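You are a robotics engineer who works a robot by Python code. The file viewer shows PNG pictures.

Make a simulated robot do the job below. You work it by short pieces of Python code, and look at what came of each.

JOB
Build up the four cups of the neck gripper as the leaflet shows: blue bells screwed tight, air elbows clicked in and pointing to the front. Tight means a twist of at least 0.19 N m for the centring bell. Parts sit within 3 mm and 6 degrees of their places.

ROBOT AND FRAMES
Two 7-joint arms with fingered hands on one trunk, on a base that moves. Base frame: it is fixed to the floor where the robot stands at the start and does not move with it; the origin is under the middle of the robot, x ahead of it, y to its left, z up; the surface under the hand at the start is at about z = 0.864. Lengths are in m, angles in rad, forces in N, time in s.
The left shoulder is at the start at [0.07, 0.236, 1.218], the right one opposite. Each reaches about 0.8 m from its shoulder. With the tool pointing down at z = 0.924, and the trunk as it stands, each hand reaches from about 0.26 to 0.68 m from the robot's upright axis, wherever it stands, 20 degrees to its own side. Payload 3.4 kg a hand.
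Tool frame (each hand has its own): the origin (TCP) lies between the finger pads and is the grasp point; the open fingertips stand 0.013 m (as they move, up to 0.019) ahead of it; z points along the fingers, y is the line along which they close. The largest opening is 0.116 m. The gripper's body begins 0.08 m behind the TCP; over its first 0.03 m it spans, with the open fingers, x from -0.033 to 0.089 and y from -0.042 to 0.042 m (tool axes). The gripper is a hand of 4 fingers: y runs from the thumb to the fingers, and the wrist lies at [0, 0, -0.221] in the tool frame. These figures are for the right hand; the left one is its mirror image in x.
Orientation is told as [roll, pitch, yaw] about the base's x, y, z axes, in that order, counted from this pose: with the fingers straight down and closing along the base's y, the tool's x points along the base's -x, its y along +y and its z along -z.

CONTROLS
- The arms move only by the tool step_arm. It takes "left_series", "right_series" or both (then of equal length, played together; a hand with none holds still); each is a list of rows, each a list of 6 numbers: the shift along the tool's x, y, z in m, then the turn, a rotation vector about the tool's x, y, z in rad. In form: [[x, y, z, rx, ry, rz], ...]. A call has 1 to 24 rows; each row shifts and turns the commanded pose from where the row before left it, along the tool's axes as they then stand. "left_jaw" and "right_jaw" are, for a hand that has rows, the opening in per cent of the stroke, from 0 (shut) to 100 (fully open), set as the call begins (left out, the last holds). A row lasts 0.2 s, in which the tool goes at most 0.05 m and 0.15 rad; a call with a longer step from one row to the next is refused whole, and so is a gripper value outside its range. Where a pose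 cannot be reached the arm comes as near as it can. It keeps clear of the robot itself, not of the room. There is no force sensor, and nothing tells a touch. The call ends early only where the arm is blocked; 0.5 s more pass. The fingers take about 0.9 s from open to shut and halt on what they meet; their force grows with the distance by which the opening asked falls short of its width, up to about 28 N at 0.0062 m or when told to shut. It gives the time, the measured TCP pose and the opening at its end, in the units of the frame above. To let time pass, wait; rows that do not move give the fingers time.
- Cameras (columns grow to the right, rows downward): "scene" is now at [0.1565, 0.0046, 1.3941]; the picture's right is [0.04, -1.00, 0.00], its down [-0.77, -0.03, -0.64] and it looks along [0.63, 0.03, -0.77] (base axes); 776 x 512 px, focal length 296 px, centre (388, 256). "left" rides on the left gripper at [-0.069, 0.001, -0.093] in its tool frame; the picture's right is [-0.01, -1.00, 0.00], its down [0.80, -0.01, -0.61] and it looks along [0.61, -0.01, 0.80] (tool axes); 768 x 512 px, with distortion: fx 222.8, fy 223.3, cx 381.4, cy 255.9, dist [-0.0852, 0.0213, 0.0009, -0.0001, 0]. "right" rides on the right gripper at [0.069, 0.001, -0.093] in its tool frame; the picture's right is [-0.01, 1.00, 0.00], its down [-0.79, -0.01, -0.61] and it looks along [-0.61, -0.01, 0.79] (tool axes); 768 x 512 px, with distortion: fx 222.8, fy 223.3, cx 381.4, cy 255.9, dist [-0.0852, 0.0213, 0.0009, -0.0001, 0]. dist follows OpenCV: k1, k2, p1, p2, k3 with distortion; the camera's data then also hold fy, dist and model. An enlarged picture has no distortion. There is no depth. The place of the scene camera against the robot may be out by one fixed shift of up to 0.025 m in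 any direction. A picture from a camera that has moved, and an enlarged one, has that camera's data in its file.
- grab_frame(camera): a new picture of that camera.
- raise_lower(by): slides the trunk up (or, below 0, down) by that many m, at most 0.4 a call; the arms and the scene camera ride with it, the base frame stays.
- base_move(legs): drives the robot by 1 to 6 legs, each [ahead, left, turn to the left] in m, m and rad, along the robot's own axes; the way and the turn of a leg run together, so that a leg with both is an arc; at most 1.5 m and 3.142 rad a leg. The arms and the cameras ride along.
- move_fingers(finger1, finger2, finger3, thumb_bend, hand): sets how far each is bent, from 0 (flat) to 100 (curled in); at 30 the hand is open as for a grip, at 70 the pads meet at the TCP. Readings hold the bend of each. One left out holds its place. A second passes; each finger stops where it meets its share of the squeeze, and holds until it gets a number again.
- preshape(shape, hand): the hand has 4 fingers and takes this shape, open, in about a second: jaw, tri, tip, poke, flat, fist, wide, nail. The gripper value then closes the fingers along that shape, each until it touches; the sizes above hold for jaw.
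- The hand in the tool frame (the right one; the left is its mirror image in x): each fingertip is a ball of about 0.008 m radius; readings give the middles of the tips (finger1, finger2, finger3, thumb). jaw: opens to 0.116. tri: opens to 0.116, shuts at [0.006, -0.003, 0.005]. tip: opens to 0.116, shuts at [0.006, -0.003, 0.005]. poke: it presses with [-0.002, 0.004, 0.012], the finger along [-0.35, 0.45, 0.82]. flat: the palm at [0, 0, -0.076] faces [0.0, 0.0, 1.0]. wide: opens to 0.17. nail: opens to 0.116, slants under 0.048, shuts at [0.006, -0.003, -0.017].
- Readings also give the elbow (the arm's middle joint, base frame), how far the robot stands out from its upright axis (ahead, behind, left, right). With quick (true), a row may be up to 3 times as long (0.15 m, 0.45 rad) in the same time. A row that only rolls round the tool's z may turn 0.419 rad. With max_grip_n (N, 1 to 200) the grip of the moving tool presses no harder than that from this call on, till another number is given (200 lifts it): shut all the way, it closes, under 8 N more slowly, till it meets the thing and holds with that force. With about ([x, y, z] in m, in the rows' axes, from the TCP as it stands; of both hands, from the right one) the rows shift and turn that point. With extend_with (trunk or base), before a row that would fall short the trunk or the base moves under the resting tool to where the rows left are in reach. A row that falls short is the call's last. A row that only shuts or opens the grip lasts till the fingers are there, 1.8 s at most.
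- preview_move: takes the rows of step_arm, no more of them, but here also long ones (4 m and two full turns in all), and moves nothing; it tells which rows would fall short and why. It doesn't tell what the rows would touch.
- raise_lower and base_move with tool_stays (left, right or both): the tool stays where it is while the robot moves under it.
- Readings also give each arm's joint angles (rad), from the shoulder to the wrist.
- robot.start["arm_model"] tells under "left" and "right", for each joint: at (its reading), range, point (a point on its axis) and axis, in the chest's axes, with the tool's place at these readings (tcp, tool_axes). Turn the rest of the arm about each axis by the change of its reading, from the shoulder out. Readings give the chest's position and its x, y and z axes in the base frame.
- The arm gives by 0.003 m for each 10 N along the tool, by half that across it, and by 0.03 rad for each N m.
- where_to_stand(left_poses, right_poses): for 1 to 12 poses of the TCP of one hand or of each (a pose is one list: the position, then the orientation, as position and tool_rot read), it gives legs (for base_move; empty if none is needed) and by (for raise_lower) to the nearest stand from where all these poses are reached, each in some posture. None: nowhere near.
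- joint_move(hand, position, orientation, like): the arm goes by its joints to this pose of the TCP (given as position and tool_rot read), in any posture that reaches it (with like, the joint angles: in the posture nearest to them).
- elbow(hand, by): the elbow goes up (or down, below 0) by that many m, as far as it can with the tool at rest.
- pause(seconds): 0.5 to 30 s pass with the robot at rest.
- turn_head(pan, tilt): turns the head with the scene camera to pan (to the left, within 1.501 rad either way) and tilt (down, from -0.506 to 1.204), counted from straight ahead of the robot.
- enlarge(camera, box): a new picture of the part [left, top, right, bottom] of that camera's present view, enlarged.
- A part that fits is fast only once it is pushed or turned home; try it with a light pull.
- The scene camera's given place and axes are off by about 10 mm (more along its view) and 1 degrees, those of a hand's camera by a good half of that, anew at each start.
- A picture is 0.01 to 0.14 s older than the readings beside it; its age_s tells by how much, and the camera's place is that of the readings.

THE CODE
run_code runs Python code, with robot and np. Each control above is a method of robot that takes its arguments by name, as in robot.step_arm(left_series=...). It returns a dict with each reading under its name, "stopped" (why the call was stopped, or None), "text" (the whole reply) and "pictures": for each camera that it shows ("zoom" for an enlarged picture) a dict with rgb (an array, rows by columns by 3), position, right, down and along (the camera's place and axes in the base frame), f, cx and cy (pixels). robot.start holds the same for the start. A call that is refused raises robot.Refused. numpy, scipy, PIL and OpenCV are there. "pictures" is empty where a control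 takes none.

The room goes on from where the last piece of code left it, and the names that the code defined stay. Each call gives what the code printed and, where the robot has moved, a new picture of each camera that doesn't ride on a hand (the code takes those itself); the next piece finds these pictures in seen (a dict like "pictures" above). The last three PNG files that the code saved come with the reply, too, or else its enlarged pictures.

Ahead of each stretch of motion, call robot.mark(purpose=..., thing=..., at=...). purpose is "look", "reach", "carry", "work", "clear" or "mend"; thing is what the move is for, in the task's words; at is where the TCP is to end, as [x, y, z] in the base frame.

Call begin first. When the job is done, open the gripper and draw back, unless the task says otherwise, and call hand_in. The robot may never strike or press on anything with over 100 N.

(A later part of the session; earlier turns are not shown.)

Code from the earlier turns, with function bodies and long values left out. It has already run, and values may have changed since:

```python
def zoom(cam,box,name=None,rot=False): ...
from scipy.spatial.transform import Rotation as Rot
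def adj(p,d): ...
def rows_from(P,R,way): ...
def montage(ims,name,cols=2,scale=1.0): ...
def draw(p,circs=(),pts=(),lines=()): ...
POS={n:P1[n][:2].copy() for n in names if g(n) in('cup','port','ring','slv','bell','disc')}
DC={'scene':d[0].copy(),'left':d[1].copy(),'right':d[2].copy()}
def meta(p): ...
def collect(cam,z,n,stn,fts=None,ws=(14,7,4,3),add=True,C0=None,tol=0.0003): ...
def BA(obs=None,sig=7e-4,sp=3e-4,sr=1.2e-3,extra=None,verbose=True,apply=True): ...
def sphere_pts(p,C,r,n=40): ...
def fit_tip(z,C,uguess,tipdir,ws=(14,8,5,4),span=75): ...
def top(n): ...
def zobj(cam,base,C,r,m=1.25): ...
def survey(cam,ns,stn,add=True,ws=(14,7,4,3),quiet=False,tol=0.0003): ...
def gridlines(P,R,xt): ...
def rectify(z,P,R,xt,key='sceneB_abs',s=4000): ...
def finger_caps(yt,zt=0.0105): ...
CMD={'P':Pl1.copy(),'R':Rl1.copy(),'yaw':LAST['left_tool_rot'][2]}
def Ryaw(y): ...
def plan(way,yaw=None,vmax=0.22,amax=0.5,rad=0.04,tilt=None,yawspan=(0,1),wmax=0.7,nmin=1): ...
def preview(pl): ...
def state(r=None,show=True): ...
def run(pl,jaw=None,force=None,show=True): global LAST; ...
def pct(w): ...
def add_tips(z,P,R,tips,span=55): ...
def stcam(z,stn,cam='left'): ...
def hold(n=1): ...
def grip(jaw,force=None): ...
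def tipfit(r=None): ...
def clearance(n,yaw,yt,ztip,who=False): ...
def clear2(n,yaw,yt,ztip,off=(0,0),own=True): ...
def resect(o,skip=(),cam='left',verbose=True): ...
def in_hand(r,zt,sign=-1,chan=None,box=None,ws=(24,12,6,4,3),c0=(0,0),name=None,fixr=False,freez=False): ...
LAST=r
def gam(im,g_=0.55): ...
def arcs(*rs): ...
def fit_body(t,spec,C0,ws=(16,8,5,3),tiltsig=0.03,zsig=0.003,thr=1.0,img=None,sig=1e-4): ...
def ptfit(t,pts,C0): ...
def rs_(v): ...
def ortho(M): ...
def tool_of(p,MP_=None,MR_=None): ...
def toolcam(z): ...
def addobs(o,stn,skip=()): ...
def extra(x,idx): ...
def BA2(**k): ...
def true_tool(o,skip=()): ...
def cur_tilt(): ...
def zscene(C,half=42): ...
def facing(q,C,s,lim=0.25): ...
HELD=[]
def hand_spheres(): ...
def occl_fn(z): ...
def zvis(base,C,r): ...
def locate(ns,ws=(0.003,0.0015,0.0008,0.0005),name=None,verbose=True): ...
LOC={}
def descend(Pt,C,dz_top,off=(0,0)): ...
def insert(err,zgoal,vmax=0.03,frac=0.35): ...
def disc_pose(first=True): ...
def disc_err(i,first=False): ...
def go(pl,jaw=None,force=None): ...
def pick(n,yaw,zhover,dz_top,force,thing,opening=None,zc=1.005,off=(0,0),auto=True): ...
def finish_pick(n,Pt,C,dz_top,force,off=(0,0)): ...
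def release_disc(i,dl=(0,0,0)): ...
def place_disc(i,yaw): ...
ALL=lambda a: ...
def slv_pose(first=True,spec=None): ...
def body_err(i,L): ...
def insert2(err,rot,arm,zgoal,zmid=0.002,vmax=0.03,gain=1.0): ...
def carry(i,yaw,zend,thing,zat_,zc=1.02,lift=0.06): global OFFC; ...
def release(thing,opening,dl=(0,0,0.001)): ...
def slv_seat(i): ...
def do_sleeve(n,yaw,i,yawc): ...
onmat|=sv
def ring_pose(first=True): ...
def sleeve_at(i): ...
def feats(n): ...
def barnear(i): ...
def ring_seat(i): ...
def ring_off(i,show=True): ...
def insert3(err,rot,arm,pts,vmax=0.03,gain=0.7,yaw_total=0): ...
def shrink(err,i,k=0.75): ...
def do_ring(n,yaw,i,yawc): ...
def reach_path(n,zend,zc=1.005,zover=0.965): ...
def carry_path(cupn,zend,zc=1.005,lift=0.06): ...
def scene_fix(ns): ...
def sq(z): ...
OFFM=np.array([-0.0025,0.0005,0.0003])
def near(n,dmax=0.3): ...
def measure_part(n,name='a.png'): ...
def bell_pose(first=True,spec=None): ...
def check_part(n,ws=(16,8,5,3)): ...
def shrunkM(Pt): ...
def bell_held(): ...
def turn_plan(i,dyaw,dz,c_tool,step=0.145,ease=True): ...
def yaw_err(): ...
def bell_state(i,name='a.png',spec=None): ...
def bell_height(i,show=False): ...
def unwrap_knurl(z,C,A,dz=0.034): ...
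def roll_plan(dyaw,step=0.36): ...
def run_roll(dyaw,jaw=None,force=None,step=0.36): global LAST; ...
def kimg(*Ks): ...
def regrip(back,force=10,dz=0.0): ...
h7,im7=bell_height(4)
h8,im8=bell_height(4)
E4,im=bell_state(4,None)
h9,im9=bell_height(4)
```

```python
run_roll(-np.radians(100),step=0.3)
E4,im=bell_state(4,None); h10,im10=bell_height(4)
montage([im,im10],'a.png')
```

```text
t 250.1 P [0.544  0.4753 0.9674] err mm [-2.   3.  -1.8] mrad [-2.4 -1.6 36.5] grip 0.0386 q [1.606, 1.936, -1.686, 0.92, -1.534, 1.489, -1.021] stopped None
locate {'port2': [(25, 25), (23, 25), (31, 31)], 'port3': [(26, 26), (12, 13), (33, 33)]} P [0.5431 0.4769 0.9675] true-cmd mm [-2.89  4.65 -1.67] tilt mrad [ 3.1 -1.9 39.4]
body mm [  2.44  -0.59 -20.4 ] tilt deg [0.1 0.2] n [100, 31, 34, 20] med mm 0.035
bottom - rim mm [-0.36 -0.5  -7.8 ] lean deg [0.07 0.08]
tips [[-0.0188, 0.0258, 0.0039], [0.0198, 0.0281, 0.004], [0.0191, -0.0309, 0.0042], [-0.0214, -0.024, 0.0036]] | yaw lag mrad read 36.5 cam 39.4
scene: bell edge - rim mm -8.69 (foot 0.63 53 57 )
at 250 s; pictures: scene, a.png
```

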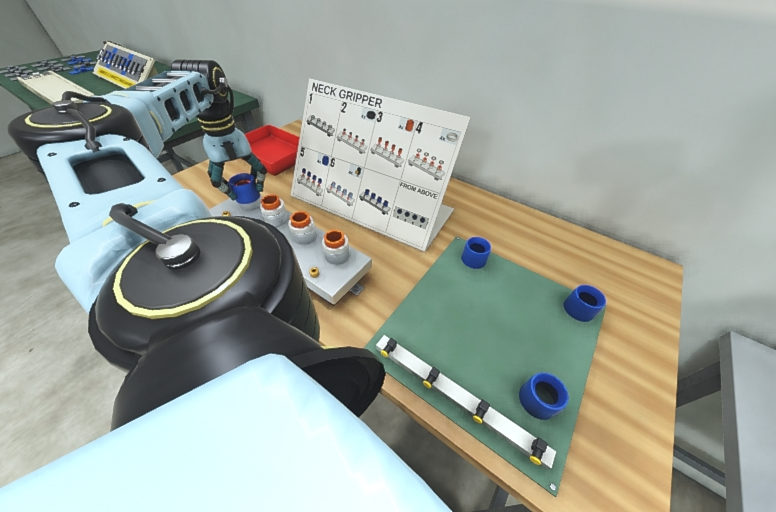

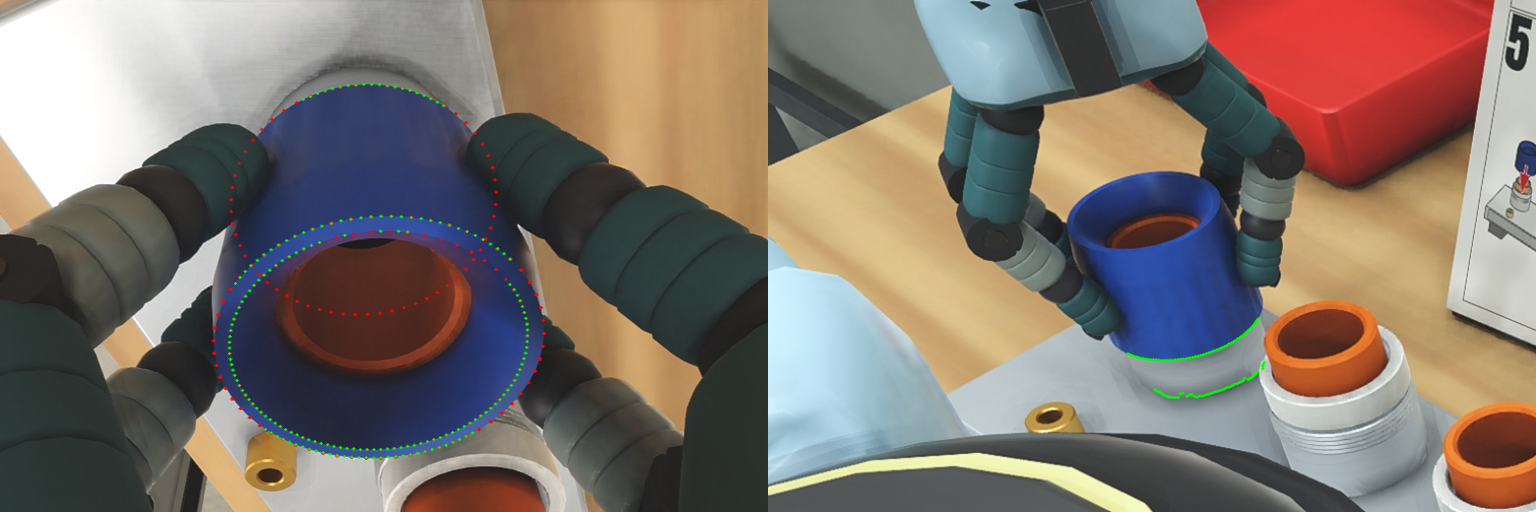

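```python
release('blue bell',0.059,dl=(0,0,0)); print(yaw_err(),LAST['left_fingertips'])
E4,im=bell_state(4,None); h11,im11=bell_height(4)
montage([im,im11],'a.png')
```

```text
t 251.4 P [0.5439 0.4728 0.9696] err mm [-2.1  0.5  0.4] mrad [-1.1 -1.1  3.5] grip 0.0593 q [1.604, 1.937, -1.684, 0.93, -1.534, 1.489, -1.047] stopped None
3.5300422582136957 [[-0.0192, 0.0374, 0.0041], [0.0189, 0.0368, 0.0052], [0.0198, -0.0384, 0.0041], [-0.0192, -0.0384, 0.005]]
locate {'port2': [(25, 25), (17, 25), (33, 33)], 'port3': [(25, 25), (9, 9), (34, 34)], 'port4': [(5, 5)]} P [0.5445 0.4743 0.9694] true-cmd mm [-1.57  2.04  0.26] tilt mrad [ 5.6 -3.3  4.6]
body mm [  0.23   0.46 -21.77] tilt deg [-2.1 -1.7] n [63, 5, 17, 20] med mm 0.068
bottom - rim mm [-0.09  1.58 -4.43] lean deg [-2.76 -1.05]
tips [[-0.0192, 0.0374, 0.0041], [0.0189, 0.0368, 0.0052], [0.0198, -0.0384, 0.0041], [-0.0192, -0.0384, 0.005]] | yaw lag mrad read 3.5 cam 4.6
scene: bell edge - rim mm -8.25 (foot 0.26 53 57 )
at 251 s; pictures: scene, a.png
```

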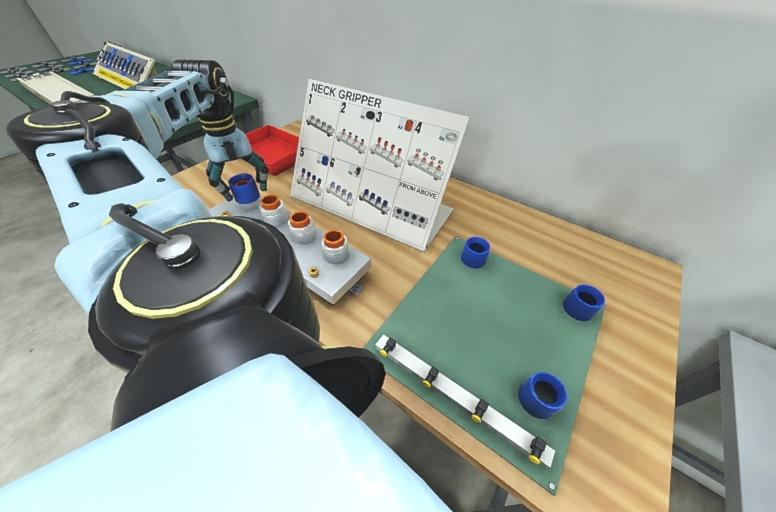

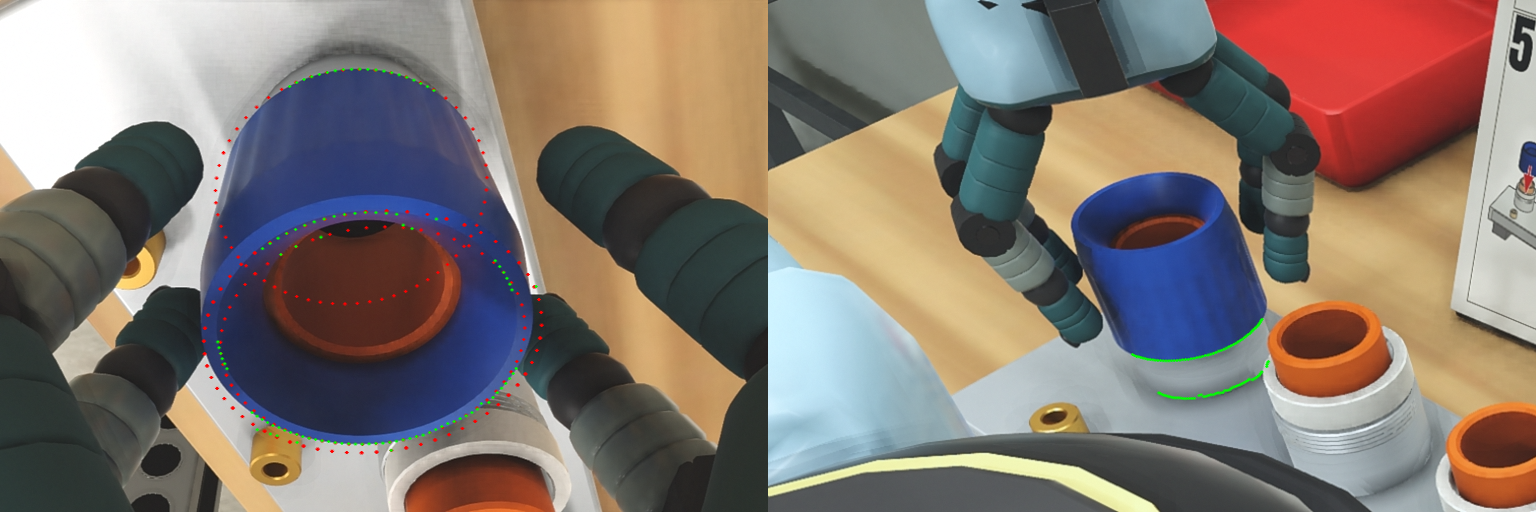

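```python
def plan(way,yaw=None,vmax=0.22,amax=0.5,rad=0.04,tilt=None,yawspan=(0,1),wmax=0.72,nmin=1):
    W=[CMD['P']]+[np.array(w,float) for w in way]; pts=[W[0]]
    for i in range(1,len(W)-1):
        a,b,c=W[i-1],W[i],W[i+1]; la,lc=np.linalg.norm(b-a),np.linalg.norm(c-b)
        ra=min(rad,la*(0.5 if i>1 else 0.6));rc=min(rad,lc*(0.5 if i<len(W)-2 else 0.75))
        p0=b+(a-b)/max(la,1e-9)*ra;p1=b+(c-b)/max(lc,1e-9)*rc
        pts+=[(1-t)**2*p0+2*t*(1-t)*b+t*t*p1 for t in np.linspace(0,1,12)]
    pts=np.array(pts+[W[-1]]); s=np.r_[0,np.cumsum(np.linalg.norm(np.diff(pts,axis=0),axis=1))]; L=s[-1]
    y0=CMD['yaw']; y1=y0 if yaw is None else yaw
    t0=cur_tilt(); t1=np.zeros(3) if tilt is None else np.array(tilt)
    Tm=(L/vmax+vmax/amax) if L>vmax**2/amax else 2*np.sqrt(L/amax)
    Tm=max(Tm,abs(y1-y0)/0.85/min(wmax,0.72)/(yawspan[1]-yawspan[0]))
    n=max(nmin,int(np.ceil(Tm/0.2-1e-6)))
    fa=min(0.5,max(0.15,(vmax/amax)/(n*0.2))) if L>vmax**2/amax else 0.5
    def prof(u,fa):
        vp=1/(1-fa)
        return vp*u*u/(2*fa) if u<fa else (1-vp*(1-u)**2/(2*fa) if u>1-fa else vp*(u-fa/2))
    out=[]
    for k in range(1,n+1):
        u=k/n; sk=prof(u,fa)*L; P=np.array([np.interp(sk,s,pts[:,j]) for j in range(3)]) if L>1e-9 else W[-1]
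        w=prof(float(np.clip((u-yawspan[0])/(yawspan[1]-yawspan[0]),0,1)),0.15)
        y=y0+(y1-y0)*w; out.append((P,Rot.from_rotvec(t0+(t1-t0)*u).as_matrix()@Ryaw(y),y))
    return out
def reach_path(n,zend,zc=1.005,zover=0.965):
    p0=CMD['P'].copy(); tg=np.r_[POS[n],zend]-OFFM
    way=[np.r_[p0[:2],zc+0.015],[max(0.565,min(0.6,(p0[0]+tg[0])/2)),0.075,zc]]
    if n=='bellB': way.append([0.565,-0.08,0.99])
    return way+[[tg[0],tg[1],zover+0.015],tg]
def fetch_bell(n,yaw,i,yawc,force=6):
    HELD[:]=[]
    Pt,C=pick(n,yaw,0.935,-0.0175,force,'blue bell',opening=0.062,zc=1.03,auto=False)
    if not finish_pick(n,shrunkM(Pt),C,-0.0175,force): print('not gripped'); return
    C_,A_,im=bell_pose(); HELD[:]=bell_held()
    carry(i,yawc,1.009,'blue bell',0.968,zc=1.04,lift=0.07)
    locate(barnear(i)); C_,A_,im=bell_pose(False); E=body_err(i,0.0462)
    zz=zoom('left',[345,140,465,220]); q=adj(zz,DC['left']+LOC['v']); c=top('cup%d'%i)
    montage([im,draw(q,[(np.r_[c[:2],0.9201],0.0257),(c,0.0254,(0,0,255)),(c+[0,0,0.0103],0.0254,(0,255,0))]),LOC['base'],zscene(c+[0,0,0.02])],'c.png')
    return E
print(np.degrees(CMD['yaw']))
E3=fetch_bell('bellC',190,3,268)
```

```text
64.99999999999996
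23 every row is in reach
t 256.7 P [ 0.7514 -0.0369  0.9365] err mm [-0.5  0.1  1.8] mrad [-2.  -0.8 -1.9] grip 0.0609 q [1.468, 1.059, -1.609, 1.405, -1.6, 1.435, 2.489] stopped None
locate {'bellD': [(26, 26)], 'bellC': [(57, 60)]} P [ 0.7501 -0.0364  0.9359] true-cmd mm [-1.8   0.61  1.24] tilt mrad [0.7 4.6 2.2]
bellC moved mm [ 0. -0.] r 27.1 88 0.07 | part - tcp mm [ -0.7  -0.1 -25.5]
t 258.3 P [ 0.7498 -0.0372  0.8932] err mm [-1.8 -0.1  0.9] mrad [-2.  -0.8 -1.9] grip 0.0609 q [1.386, 1.03, -1.627, 1.358, -1.62, 1.34, 2.477] stopped None
between fingers mm [ -1.1   0.6 -17.6] 71 0.046
t 259.7 P [ 0.7498 -0.0372  0.8931] err mm [-1.8 -0.1  0.8] mrad [-2.  -0.8 -1.9] grip 0.0418 q [1.386, 1.03, -1.627, 1.36, -1.62, 1.34, 2.477] stopped None
[[-0.0193, 0.0302, 0.0053], [0.019, 0.0291, 0.005], [0.0189, -0.0283, 0.0037], [-0.018, -0.0278, 0.0047]] (array([-0.0001,  0.001 ]), np.float64(0.02643874224254622), np.float64(0.004675))
body mm [ -0.73   1.19 -17.98] tilt deg [ 0.4 -0.1] n [112, 31, 38, 20] med mm 0.04
17 every row is in reach
t 263.8 P [0.542  0.3777 1.0078] err mm [-1.4 -0.  -0.8] mrad [-2.1 -3.   2.7] grip 0.0415 q [1.632, 2.147, -1.55, 1.503, -1.611, 1.635, 2.855] stopped None
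[[-0.0193, 0.0302, 0.0053], [0.019, 0.0291, 0.005], [0.0189, -0.0283, 0.0037], [-0.018, -0.0278, 0.0047]]
locate {'port2': [(25, 25), (25, 25), (60, 60)], 'port3': [(15, 15), (26, 26), (49, 49)]} P [0.5421 0.3796 1.0083] true-cmd mm [-1.31  1.89 -0.26] tilt mrad [ 4.5 -1.7  2.2]
body mm [ -0.43   1.31 -18.04] tilt deg [ 0.5 -0.3] n [112, 26, 26, 20] med mm 0.037
bottom - rim mm [ 1.59 -0.88 30.69] lean deg [ 0.02 -0.45]
at 264 s; pictures: scene, b.png, a.png, c.png
```

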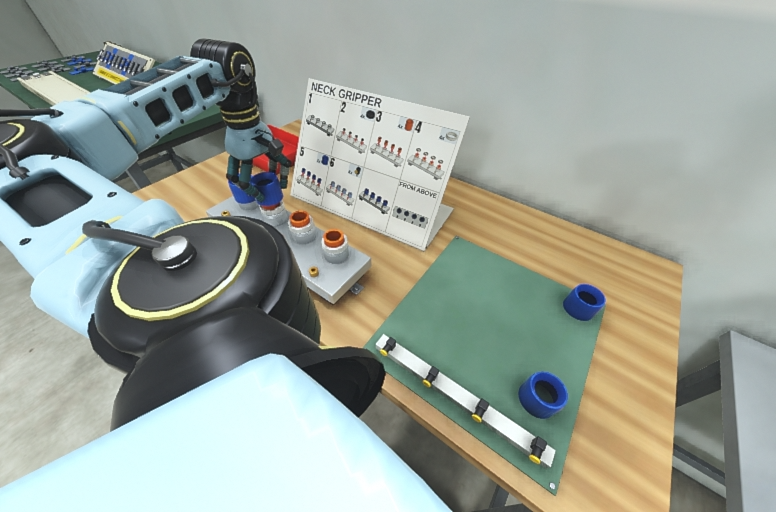

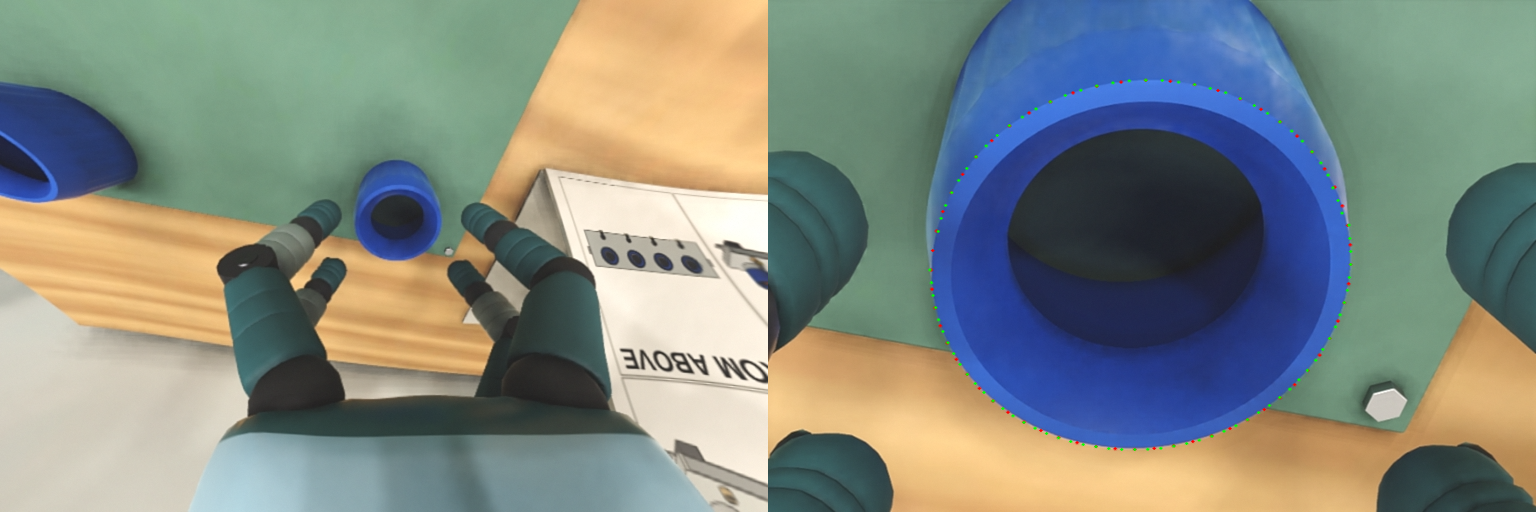

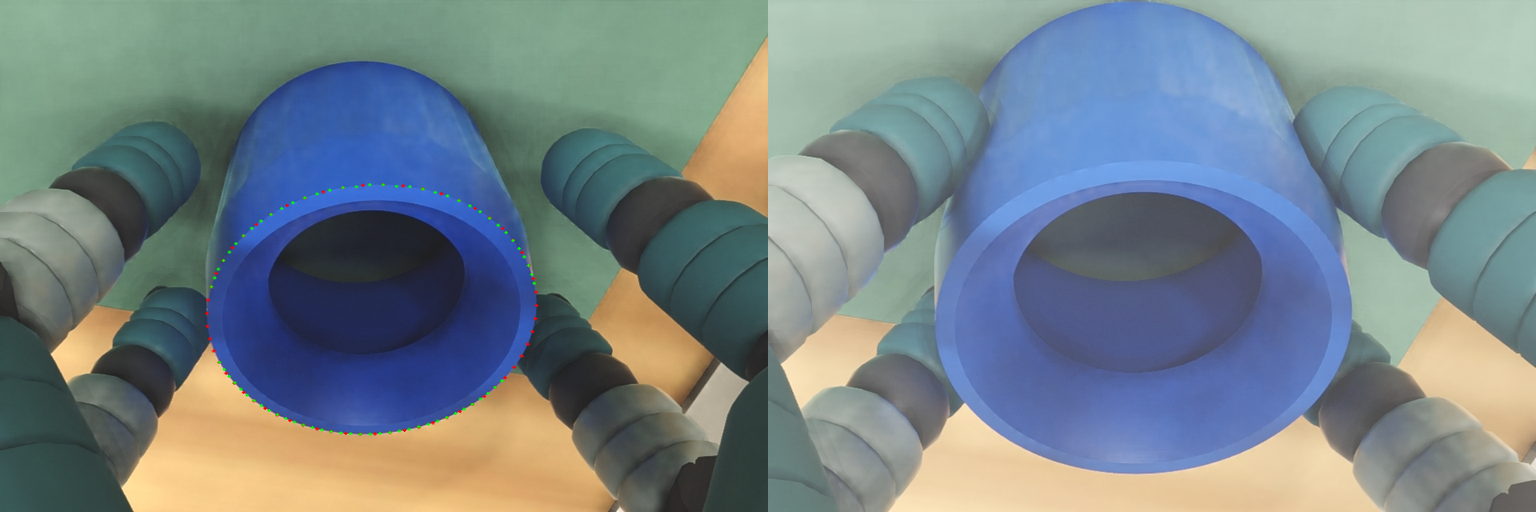

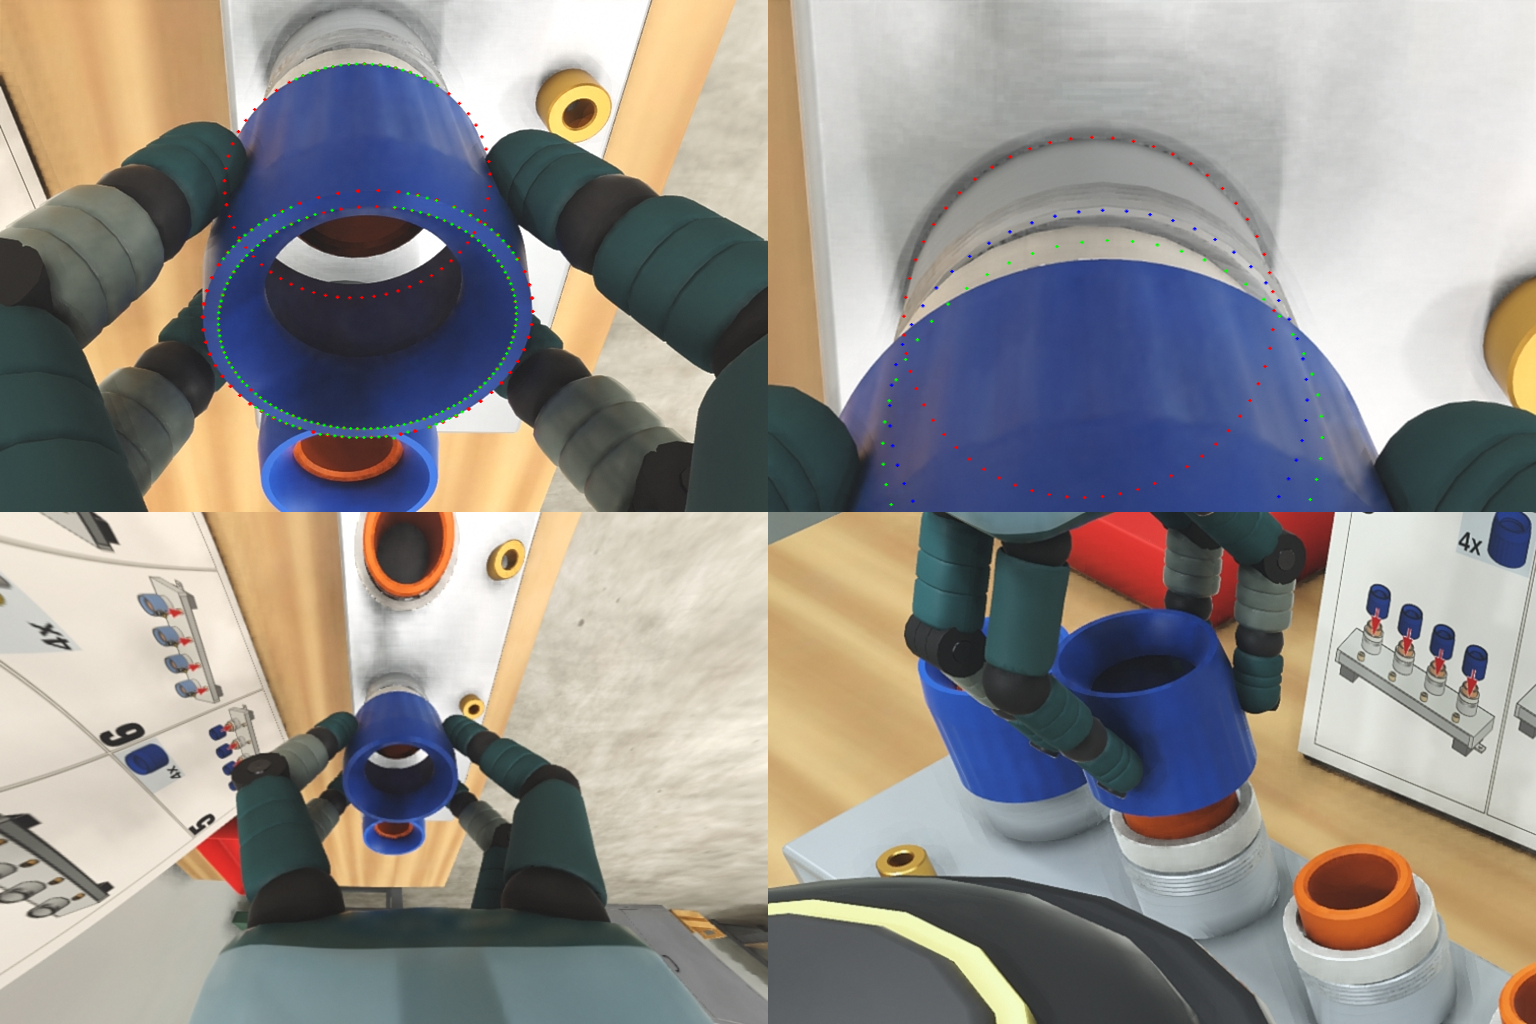

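```python
err,rot,arm=E3
insert3(shrink(err,3),rot,arm,[(0.0015,0.0013,0.026),(0.0015,0.0013,0.0075),(0,0,0.0025),(0,0,-0.002)],vmax=0.022)
E3,im=bell_state(3,None); h,imh=bell_height(3)
montage([im,imh],'a.png')
```

```text
t 266.4 P [0.5407 0.3781 0.9759] err mm [-1.4 -0.3  0.5] mrad [-2.4  2.5  2.7] grip 0.0404 q [1.658, 2.155, -1.649, 1.503, -1.62, 1.557, 2.85] stopped None
locate {'port2': [(25, 25), (25, 25), (60, 60)], 'port3': [(14, 14)]} P [0.5404 0.3803 0.977 ] true-cmd mm [-1.76  1.88  1.6 ] tilt mrad [ 7.  -1.   1.4]
body mm [ -0.6    1.1  -17.87] tilt deg [ 0.1 -0.1] n [111, 31, 28, 20] med mm 0.038
bottom - rim mm [ 0.05 -0.16 -0.81] lean deg [-0.34 -0.03]
tips [[-0.0193, 0.0302, 0.0053], [0.019, 0.0291, 0.005], [0.0189, -0.0283, 0.0037], [-0.0195, -0.0278, 0.0053]] | yaw lag mrad read 2.7 cam 1.4
scene: bell edge - rim mm -2.58 (foot 0.73 50 57 )
at 266 s; pictures: scene, a.png
```

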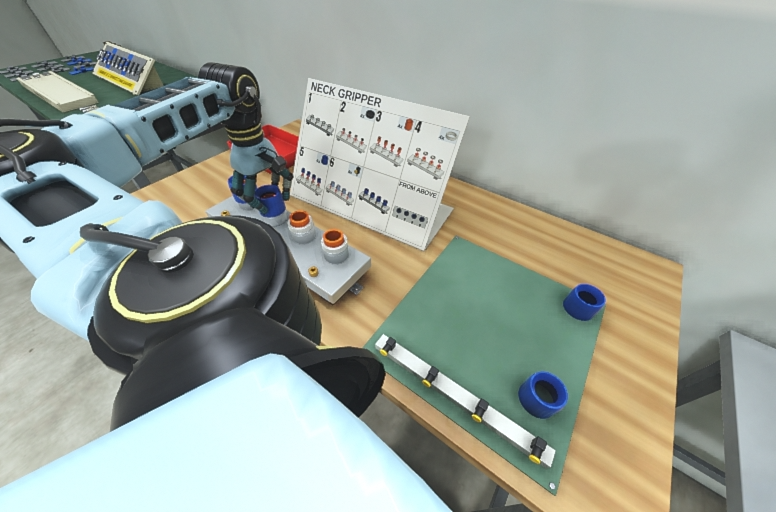

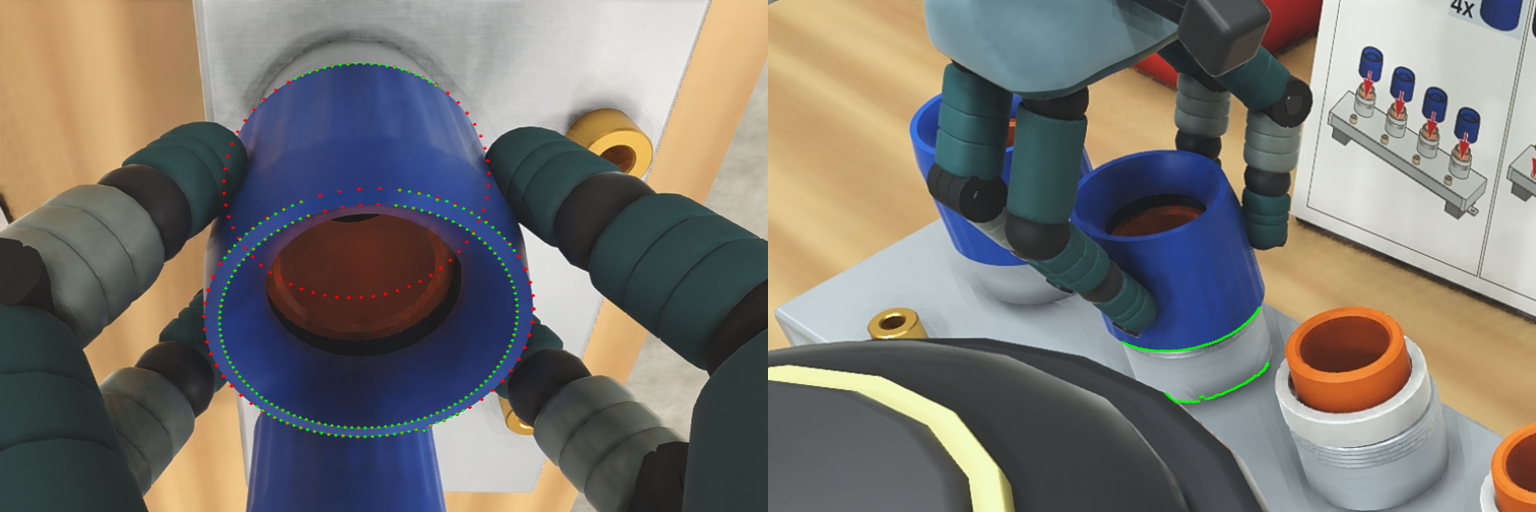

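```python
def stroke(dyaw,jaw=None,force=None,pre=None,step=0.36,wait=False):
    """optional opening rows (poses), then pure rolls, in one call"""
    global LAST
    rows=[]
    if wait: rows.append([0.]*6)
    if pre:
        rows+=rows_from(CMD['P'],CMD['R'],[(p,R) for p,R,y in pre]); dyaw-=pre[-1][2]-CMD['yaw']; keep=dict(CMD); CMD['P'],CMD['R'],CMD['yaw']=pre[-1]
    pl=roll_plan(dyaw,step); ys=np.diff([CMD['yaw']]+[p[2] for p in pl]); rows+=[[0,0,0,0,0,float(-a)] for a in ys]; kw={}
    if jaw is not None: kw['left_jaw']=float(jaw)
    if force is not None: kw['max_grip_n']=force
    try: LAST=robot.step_arm(left_series=rows,**kw)
    except Exception:
        if pre: CMD.update(keep)
        raise
    CMD['P'],CMD['R'],CMD['yaw']=pl[-1]
    if LAST['stopped']: print('STOPPED',LAST['text'])
    state(); print('   lag',round(yaw_err(),1),LAST['left_fingertips'])
TURNED={}
def first_stroke(i):
    robot.mark(purpose='work',thing='blue bell',at=[*map(float,POS['cup%d'%i]),0.97])
    a=LAST['left_joint angles'][6]+2.85
    pre=turn_plan(i,-0.65,-0.0015,np.zeros(2),step=0.13,ease=False)
    stroke(-a,pre=pre,step=0.33); TURNED[i]=np.degrees(a); return bell_height(i)
def next_stroke(i,back,fwd,dz,force=6):
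    stroke(back,jaw=pct(0.059),wait=True,step=0.4); h0=bell_height(i)[0]
    stroke(-fwd,jaw=0,force=force,wait=True,pre=[(CMD['P']+[0,0,dz],Rot.from_rotvec(cur_tilt()).as_matrix()@Ryaw(CMD['yaw']-0.1),CMD['yaw']-0.1)],step=0.33); TURNED[i]+=np.degrees(fwd)
    print('turned',round(TURNED[i])); return bell_height(i)
h,im1=first_stroke(3); E3,im=bell_state(3,None)
montage([im,im1],'a.png')
```

```text
t 271.5 P [0.5406 0.3767 0.9742] err mm [-2.8 -1.   0.3] mrad [-5.1 -0.1  1.5] grip 0.0402 q [1.613, 2.152, -1.648, 1.501, -1.588, 1.52, -2.848] stopped None
   lag 1.5 [[-0.0189, 0.0288, 0.0042], [0.0194, 0.0279, 0.0049], [0.0189, -0.0283, 0.0037], [-0.0195, -0.0278, 0.0053]]
scene: bell edge - rim mm -3.51 (foot -0.12 42 57 )
locate {'port2': [(25, 25), (25, 25), (60, 60)], 'port3': [(6, 6), (7, 7)], 'port4': [(23, 25), (43, 43)]} P [0.5408 0.3798 0.9744] true-cmd mm [-2.6   2.12  0.52] tilt mrad [ 0.6 -2.3  1. ]
body mm [ -0.51   0.52 -18.3 ] tilt deg [0.  0.2] n [86, 31, 14, 20] med mm 0.044
bottom - rim mm [ 0.08 -0.11 -2.96] lean deg [-0.17  0.01]
tips [[-0.0189, 0.0288, 0.0042], [0.0194, 0.0279, 0.0049], [0.0189, -0.0283, 0.0037], [-0.0195, -0.0278, 0.0053]] | yaw lag mrad read 1.5 cam 1.0
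at 271 s; pictures: scene, a.png
```

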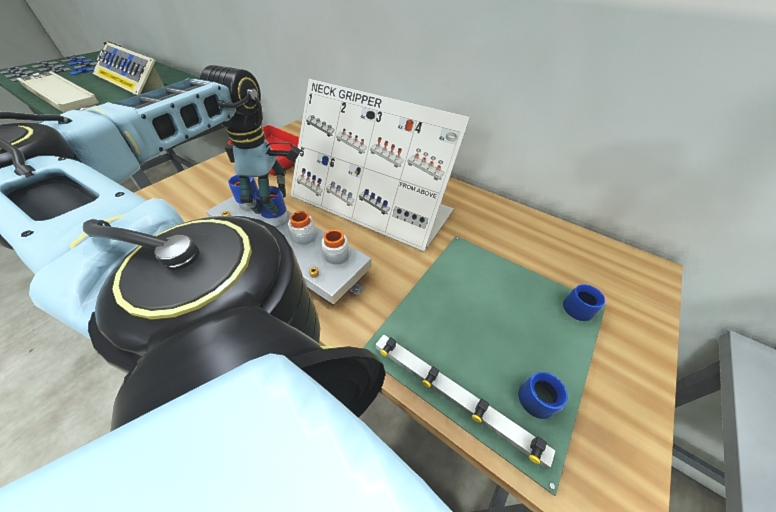

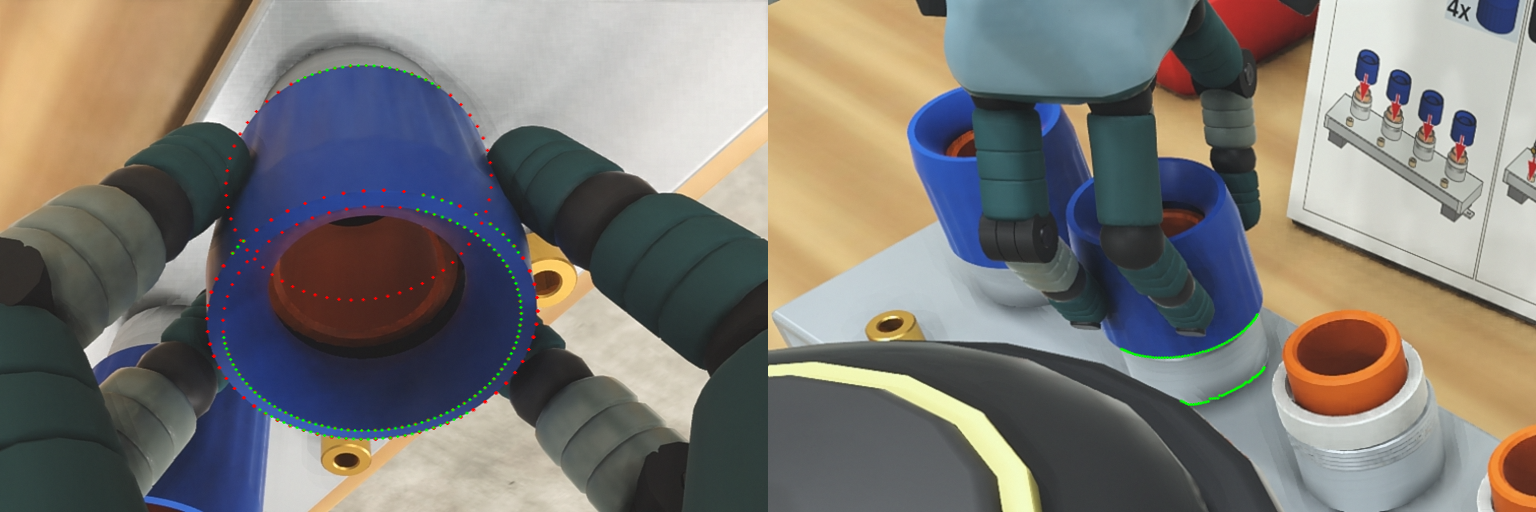

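```python
import inspect
t0=LAST['clock']
robot.mark(purpose='work',thing='blue bell',at=[*map(float,POS['cup3']),0.972])
h,im=next_stroke(3,5.7,5.7,-0.0015)
print('dt',LAST['clock']-t0)
montage([im,zscene(top('cup3')+[0,0,0.01])],'a.png')
```

```text
t 276.3 P [0.5409 0.3772 0.974 ] err mm [-2.5 -0.5  0.1] mrad [-0.5 -0.6  1.7] grip 0.0595 q [1.691, 2.155, -1.681, 1.501, -1.639, 1.55, 2.85] stopped None
   lag 1.7 [[-0.0194, 0.0381, 0.0054], [0.0185, 0.0375, 0.0055], [0.0184, -0.0362, 0.0048], [-0.0193, -0.0383, 0.0057]]
scene: bell edge - rim mm -3.46 (foot -0.21 54 56 )
t 281.8 P [0.5409 0.3785 0.9715] err mm [-2.5  0.8 -0.9] mrad [-1.4  3.4  4.5] grip 0.0411 q [1.609, 2.15, -1.66, 1.501, -1.588, 1.51, -2.841] stopped None
   lag 4.5 [[-0.0194, 0.0287, 0.0052], [0.0187, 0.0289, 0.0037], [0.0193, -0.0288, 0.0036], [-0.0187, -0.0284, 0.0038]]
turned 653
scene: bell edge - rim mm -5.23 (foot -0.24 43 57 )
dt 10.300000000000011
at 282 s; pictures: scene, a.png
```

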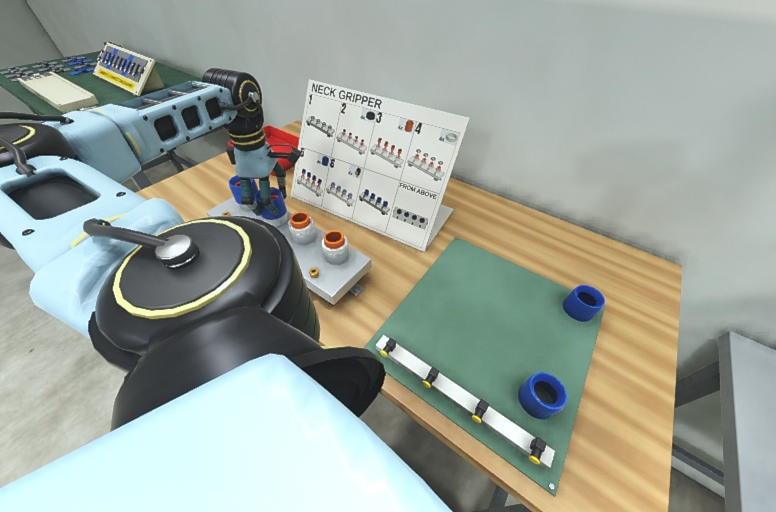

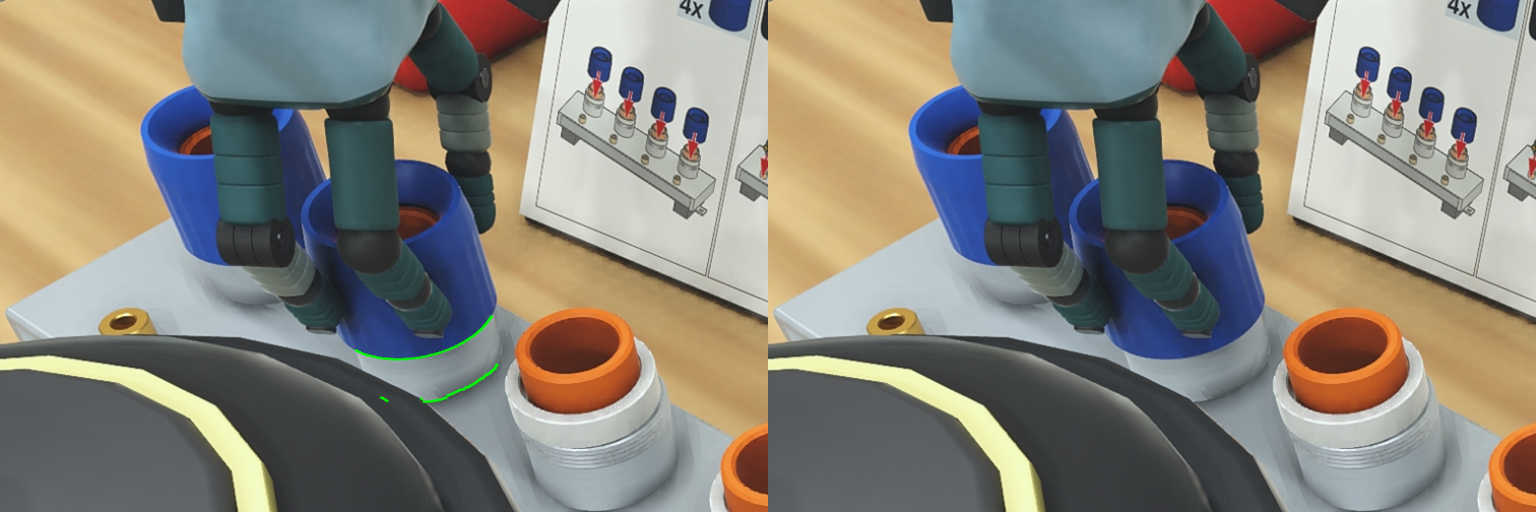

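```python
h,im=next_stroke(3,5.7,5.7,-0.0015)
montage([im,zscene(top('cup3')+[0,0,0.01])],'a.png')
```

```text
t 286.5 P [0.5412 0.3785 0.972 ] err mm [-2.2  0.8 -0.4] mrad [-2.5 -1.5  3.7] grip 0.0594 q [1.651, 2.154, -1.66, 1.501, -1.613, 1.538, 2.854] stopped None
   lag 3.7 [[-0.0191, 0.0382, 0.0051], [0.0197, 0.0383, 0.0056], [0.0192, -0.0376, 0.0047], [-0.0183, -0.0378, 0.0051]]
scene: bell edge - rim mm -5.3 (foot -0.22 51 55 )
t 291.6 P [0.542  0.377  0.9708] err mm [-1.4 -0.7 -0.1] mrad [-3.6  3.2  5.5] grip 0.0434 q [1.59, 2.152, -1.646, 1.504, -1.578, 1.506, -2.841] stopped None
   lag 5.5 [[-0.0188, 0.0285, 0.0056], [0.0183, 0.0293, 0.0043], [0.0194, -0.0293, 0.0056], [-0.0193, -0.0279, 0.0042]]
turned 980
scene: bell edge - rim mm -6.93 (foot -0.12 45 57 )
at 292 s; pictures: scene, a.png
```

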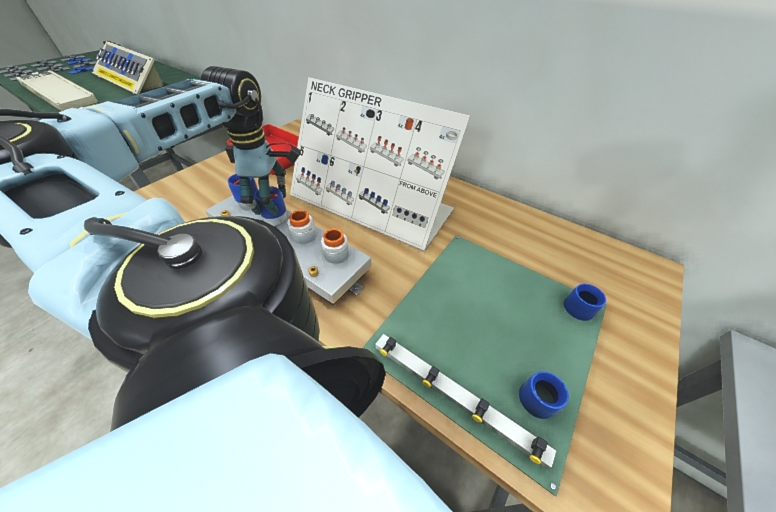

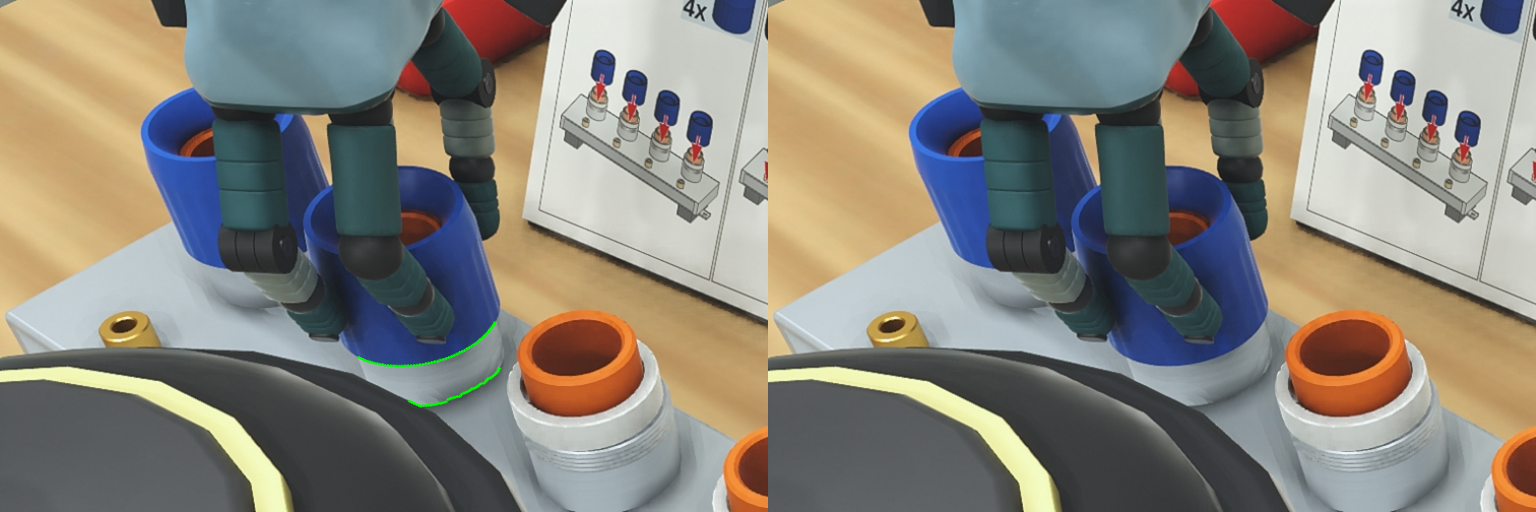

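```python
def last_stroke(i,back=4.9,first=115,stepdeg=30,force=6,base=None,need=15,dz=-0.0008):
    h,im=next_stroke(i,back,np.radians(first),dz,force=force)
    base=4.0 if base is None else base
    while yaw_err()<base+need and LAST['left_joint angles'][6]>-2.85+np.radians(stepdeg):
        run_roll(-np.radians(stepdeg),step=0.3); TURNED[i]+=stepdeg
        print('   turned',round(TURNED[i]),'lag',round(yaw_err(),1),LAST['left_fingertips'])
        h,im=bell_height(i)
    return h,im
h,im=last_stroke(3)
montage([im,zscene(top('cup3')+[0,0,0.01])],'a.png')
```

```text
t 295.9 P [0.5411 0.3778 0.9705] err mm [-2.3  0.1 -0.4] mrad [0.8 1.5 8.7] grip 0.0584 q [1.639, 2.15, -1.662, 1.501, -1.607, 1.529, 2.061] stopped None
   lag 8.7 [[-0.0194, 0.0374, 0.0053], [0.0191, 0.0379, 0.0043], [0.0184, -0.0373, 0.0053], [-0.018, -0.0365, 0.0041]]
scene: bell edge - rim mm -8.12 (foot 0.81 54 57 )
t 299.2 P [0.543  0.3775 0.9691] err mm [-0.4 -0.2 -1. ] mrad [-4.3  4.2 33.6] grip 0.0401 q [1.655, 2.147, -1.684, 1.492, -1.611, 1.522, 0.077] stopped None
   lag 33.6 [[-0.0186, 0.03, 0.0053], [0.0187, 0.0269, 0.004], [0.019, -0.0292, 0.0051], [-0.0198, -0.0263, 0.0035]]
turned 1095
scene: bell edge - rim mm -8.66 (foot 0.87 46 57 )
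at 299 s; pictures: scene, a.png
```

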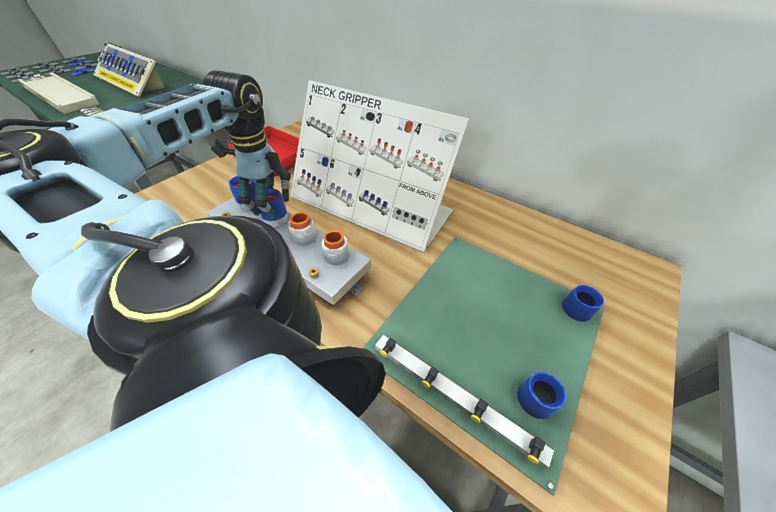

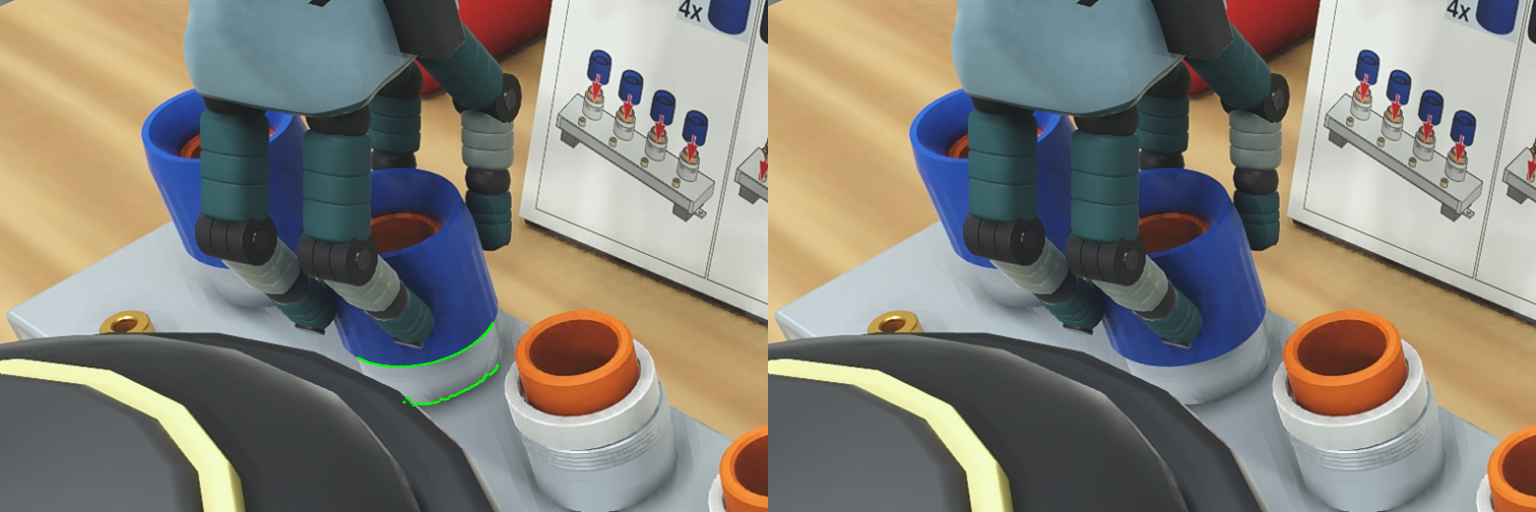

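```python
release('blue bell',0.059,dl=(0,0,0)); print('lag',yaw_err()); print(bell_height(3)[0]); print(np.degrees(CMD['yaw']))
print(POS, onmat)
```

```text
t 300.5 P [0.5414 0.3779 0.9706] err mm [-2.   0.2  0.5] mrad [-2.7  2.6  8.6] grip 0.0593 q [1.655, 2.147, -1.682, 1.494, -1.611, 1.522, 0.049] stopped None
lag 8.644435760410786
scene: bell edge - rim mm -7.74 (foot -0.08 42 52 )
-7.7371083171522415
107.16337638953418
{'cup1': array([0.5379, 0.1903]), 'cup2': array([0.5397, 0.2851]), 'cup3': array([0.5414, 0.3799]), 'cup4': array([0.5431, 0.4748]), 'port1': array([0.4737, 0.1914]), 'port2': array([0.4755, 0.2863]), 'port3': array([0.4772, 0.3812]), 'port4': array([0.4789, 0.4762]), 'bellA': array([ 0.5973, -0.0245]), 'bellB': array([ 0.5219, -0.2487]), 'bellC': array([ 0.7494, -0.0365]), 'bellD': array([ 0.7478, -0.2676]), 'slvA': array([ 0.5837, -0.0965]), 'slvB': array([ 0.6031, -0.1934]), 'slvC': array([ 0.5975, -0.2647]), 'slvD': array([ 0.6554, -0.2568]), 'ringA': array([ 0.5058, -0.0828]), 'ringB': array([ 0.6772, -0.0108]), 'ringC': array([ 0.6756, -0.0959]), 'ringD': array([ 0.6741, -0.181 ]), 'discA': array([ 0.5271, -0.008 ]), 'discB': array([ 0.535 , -0.1299]), 'discC': array([ 0.7385, -0.132 ]), 'discD': array([ 0.7384, -0.2018])} {'bellB', 'bellD'}
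at 301 s; pictures: scene, 1158_zoom.png
```

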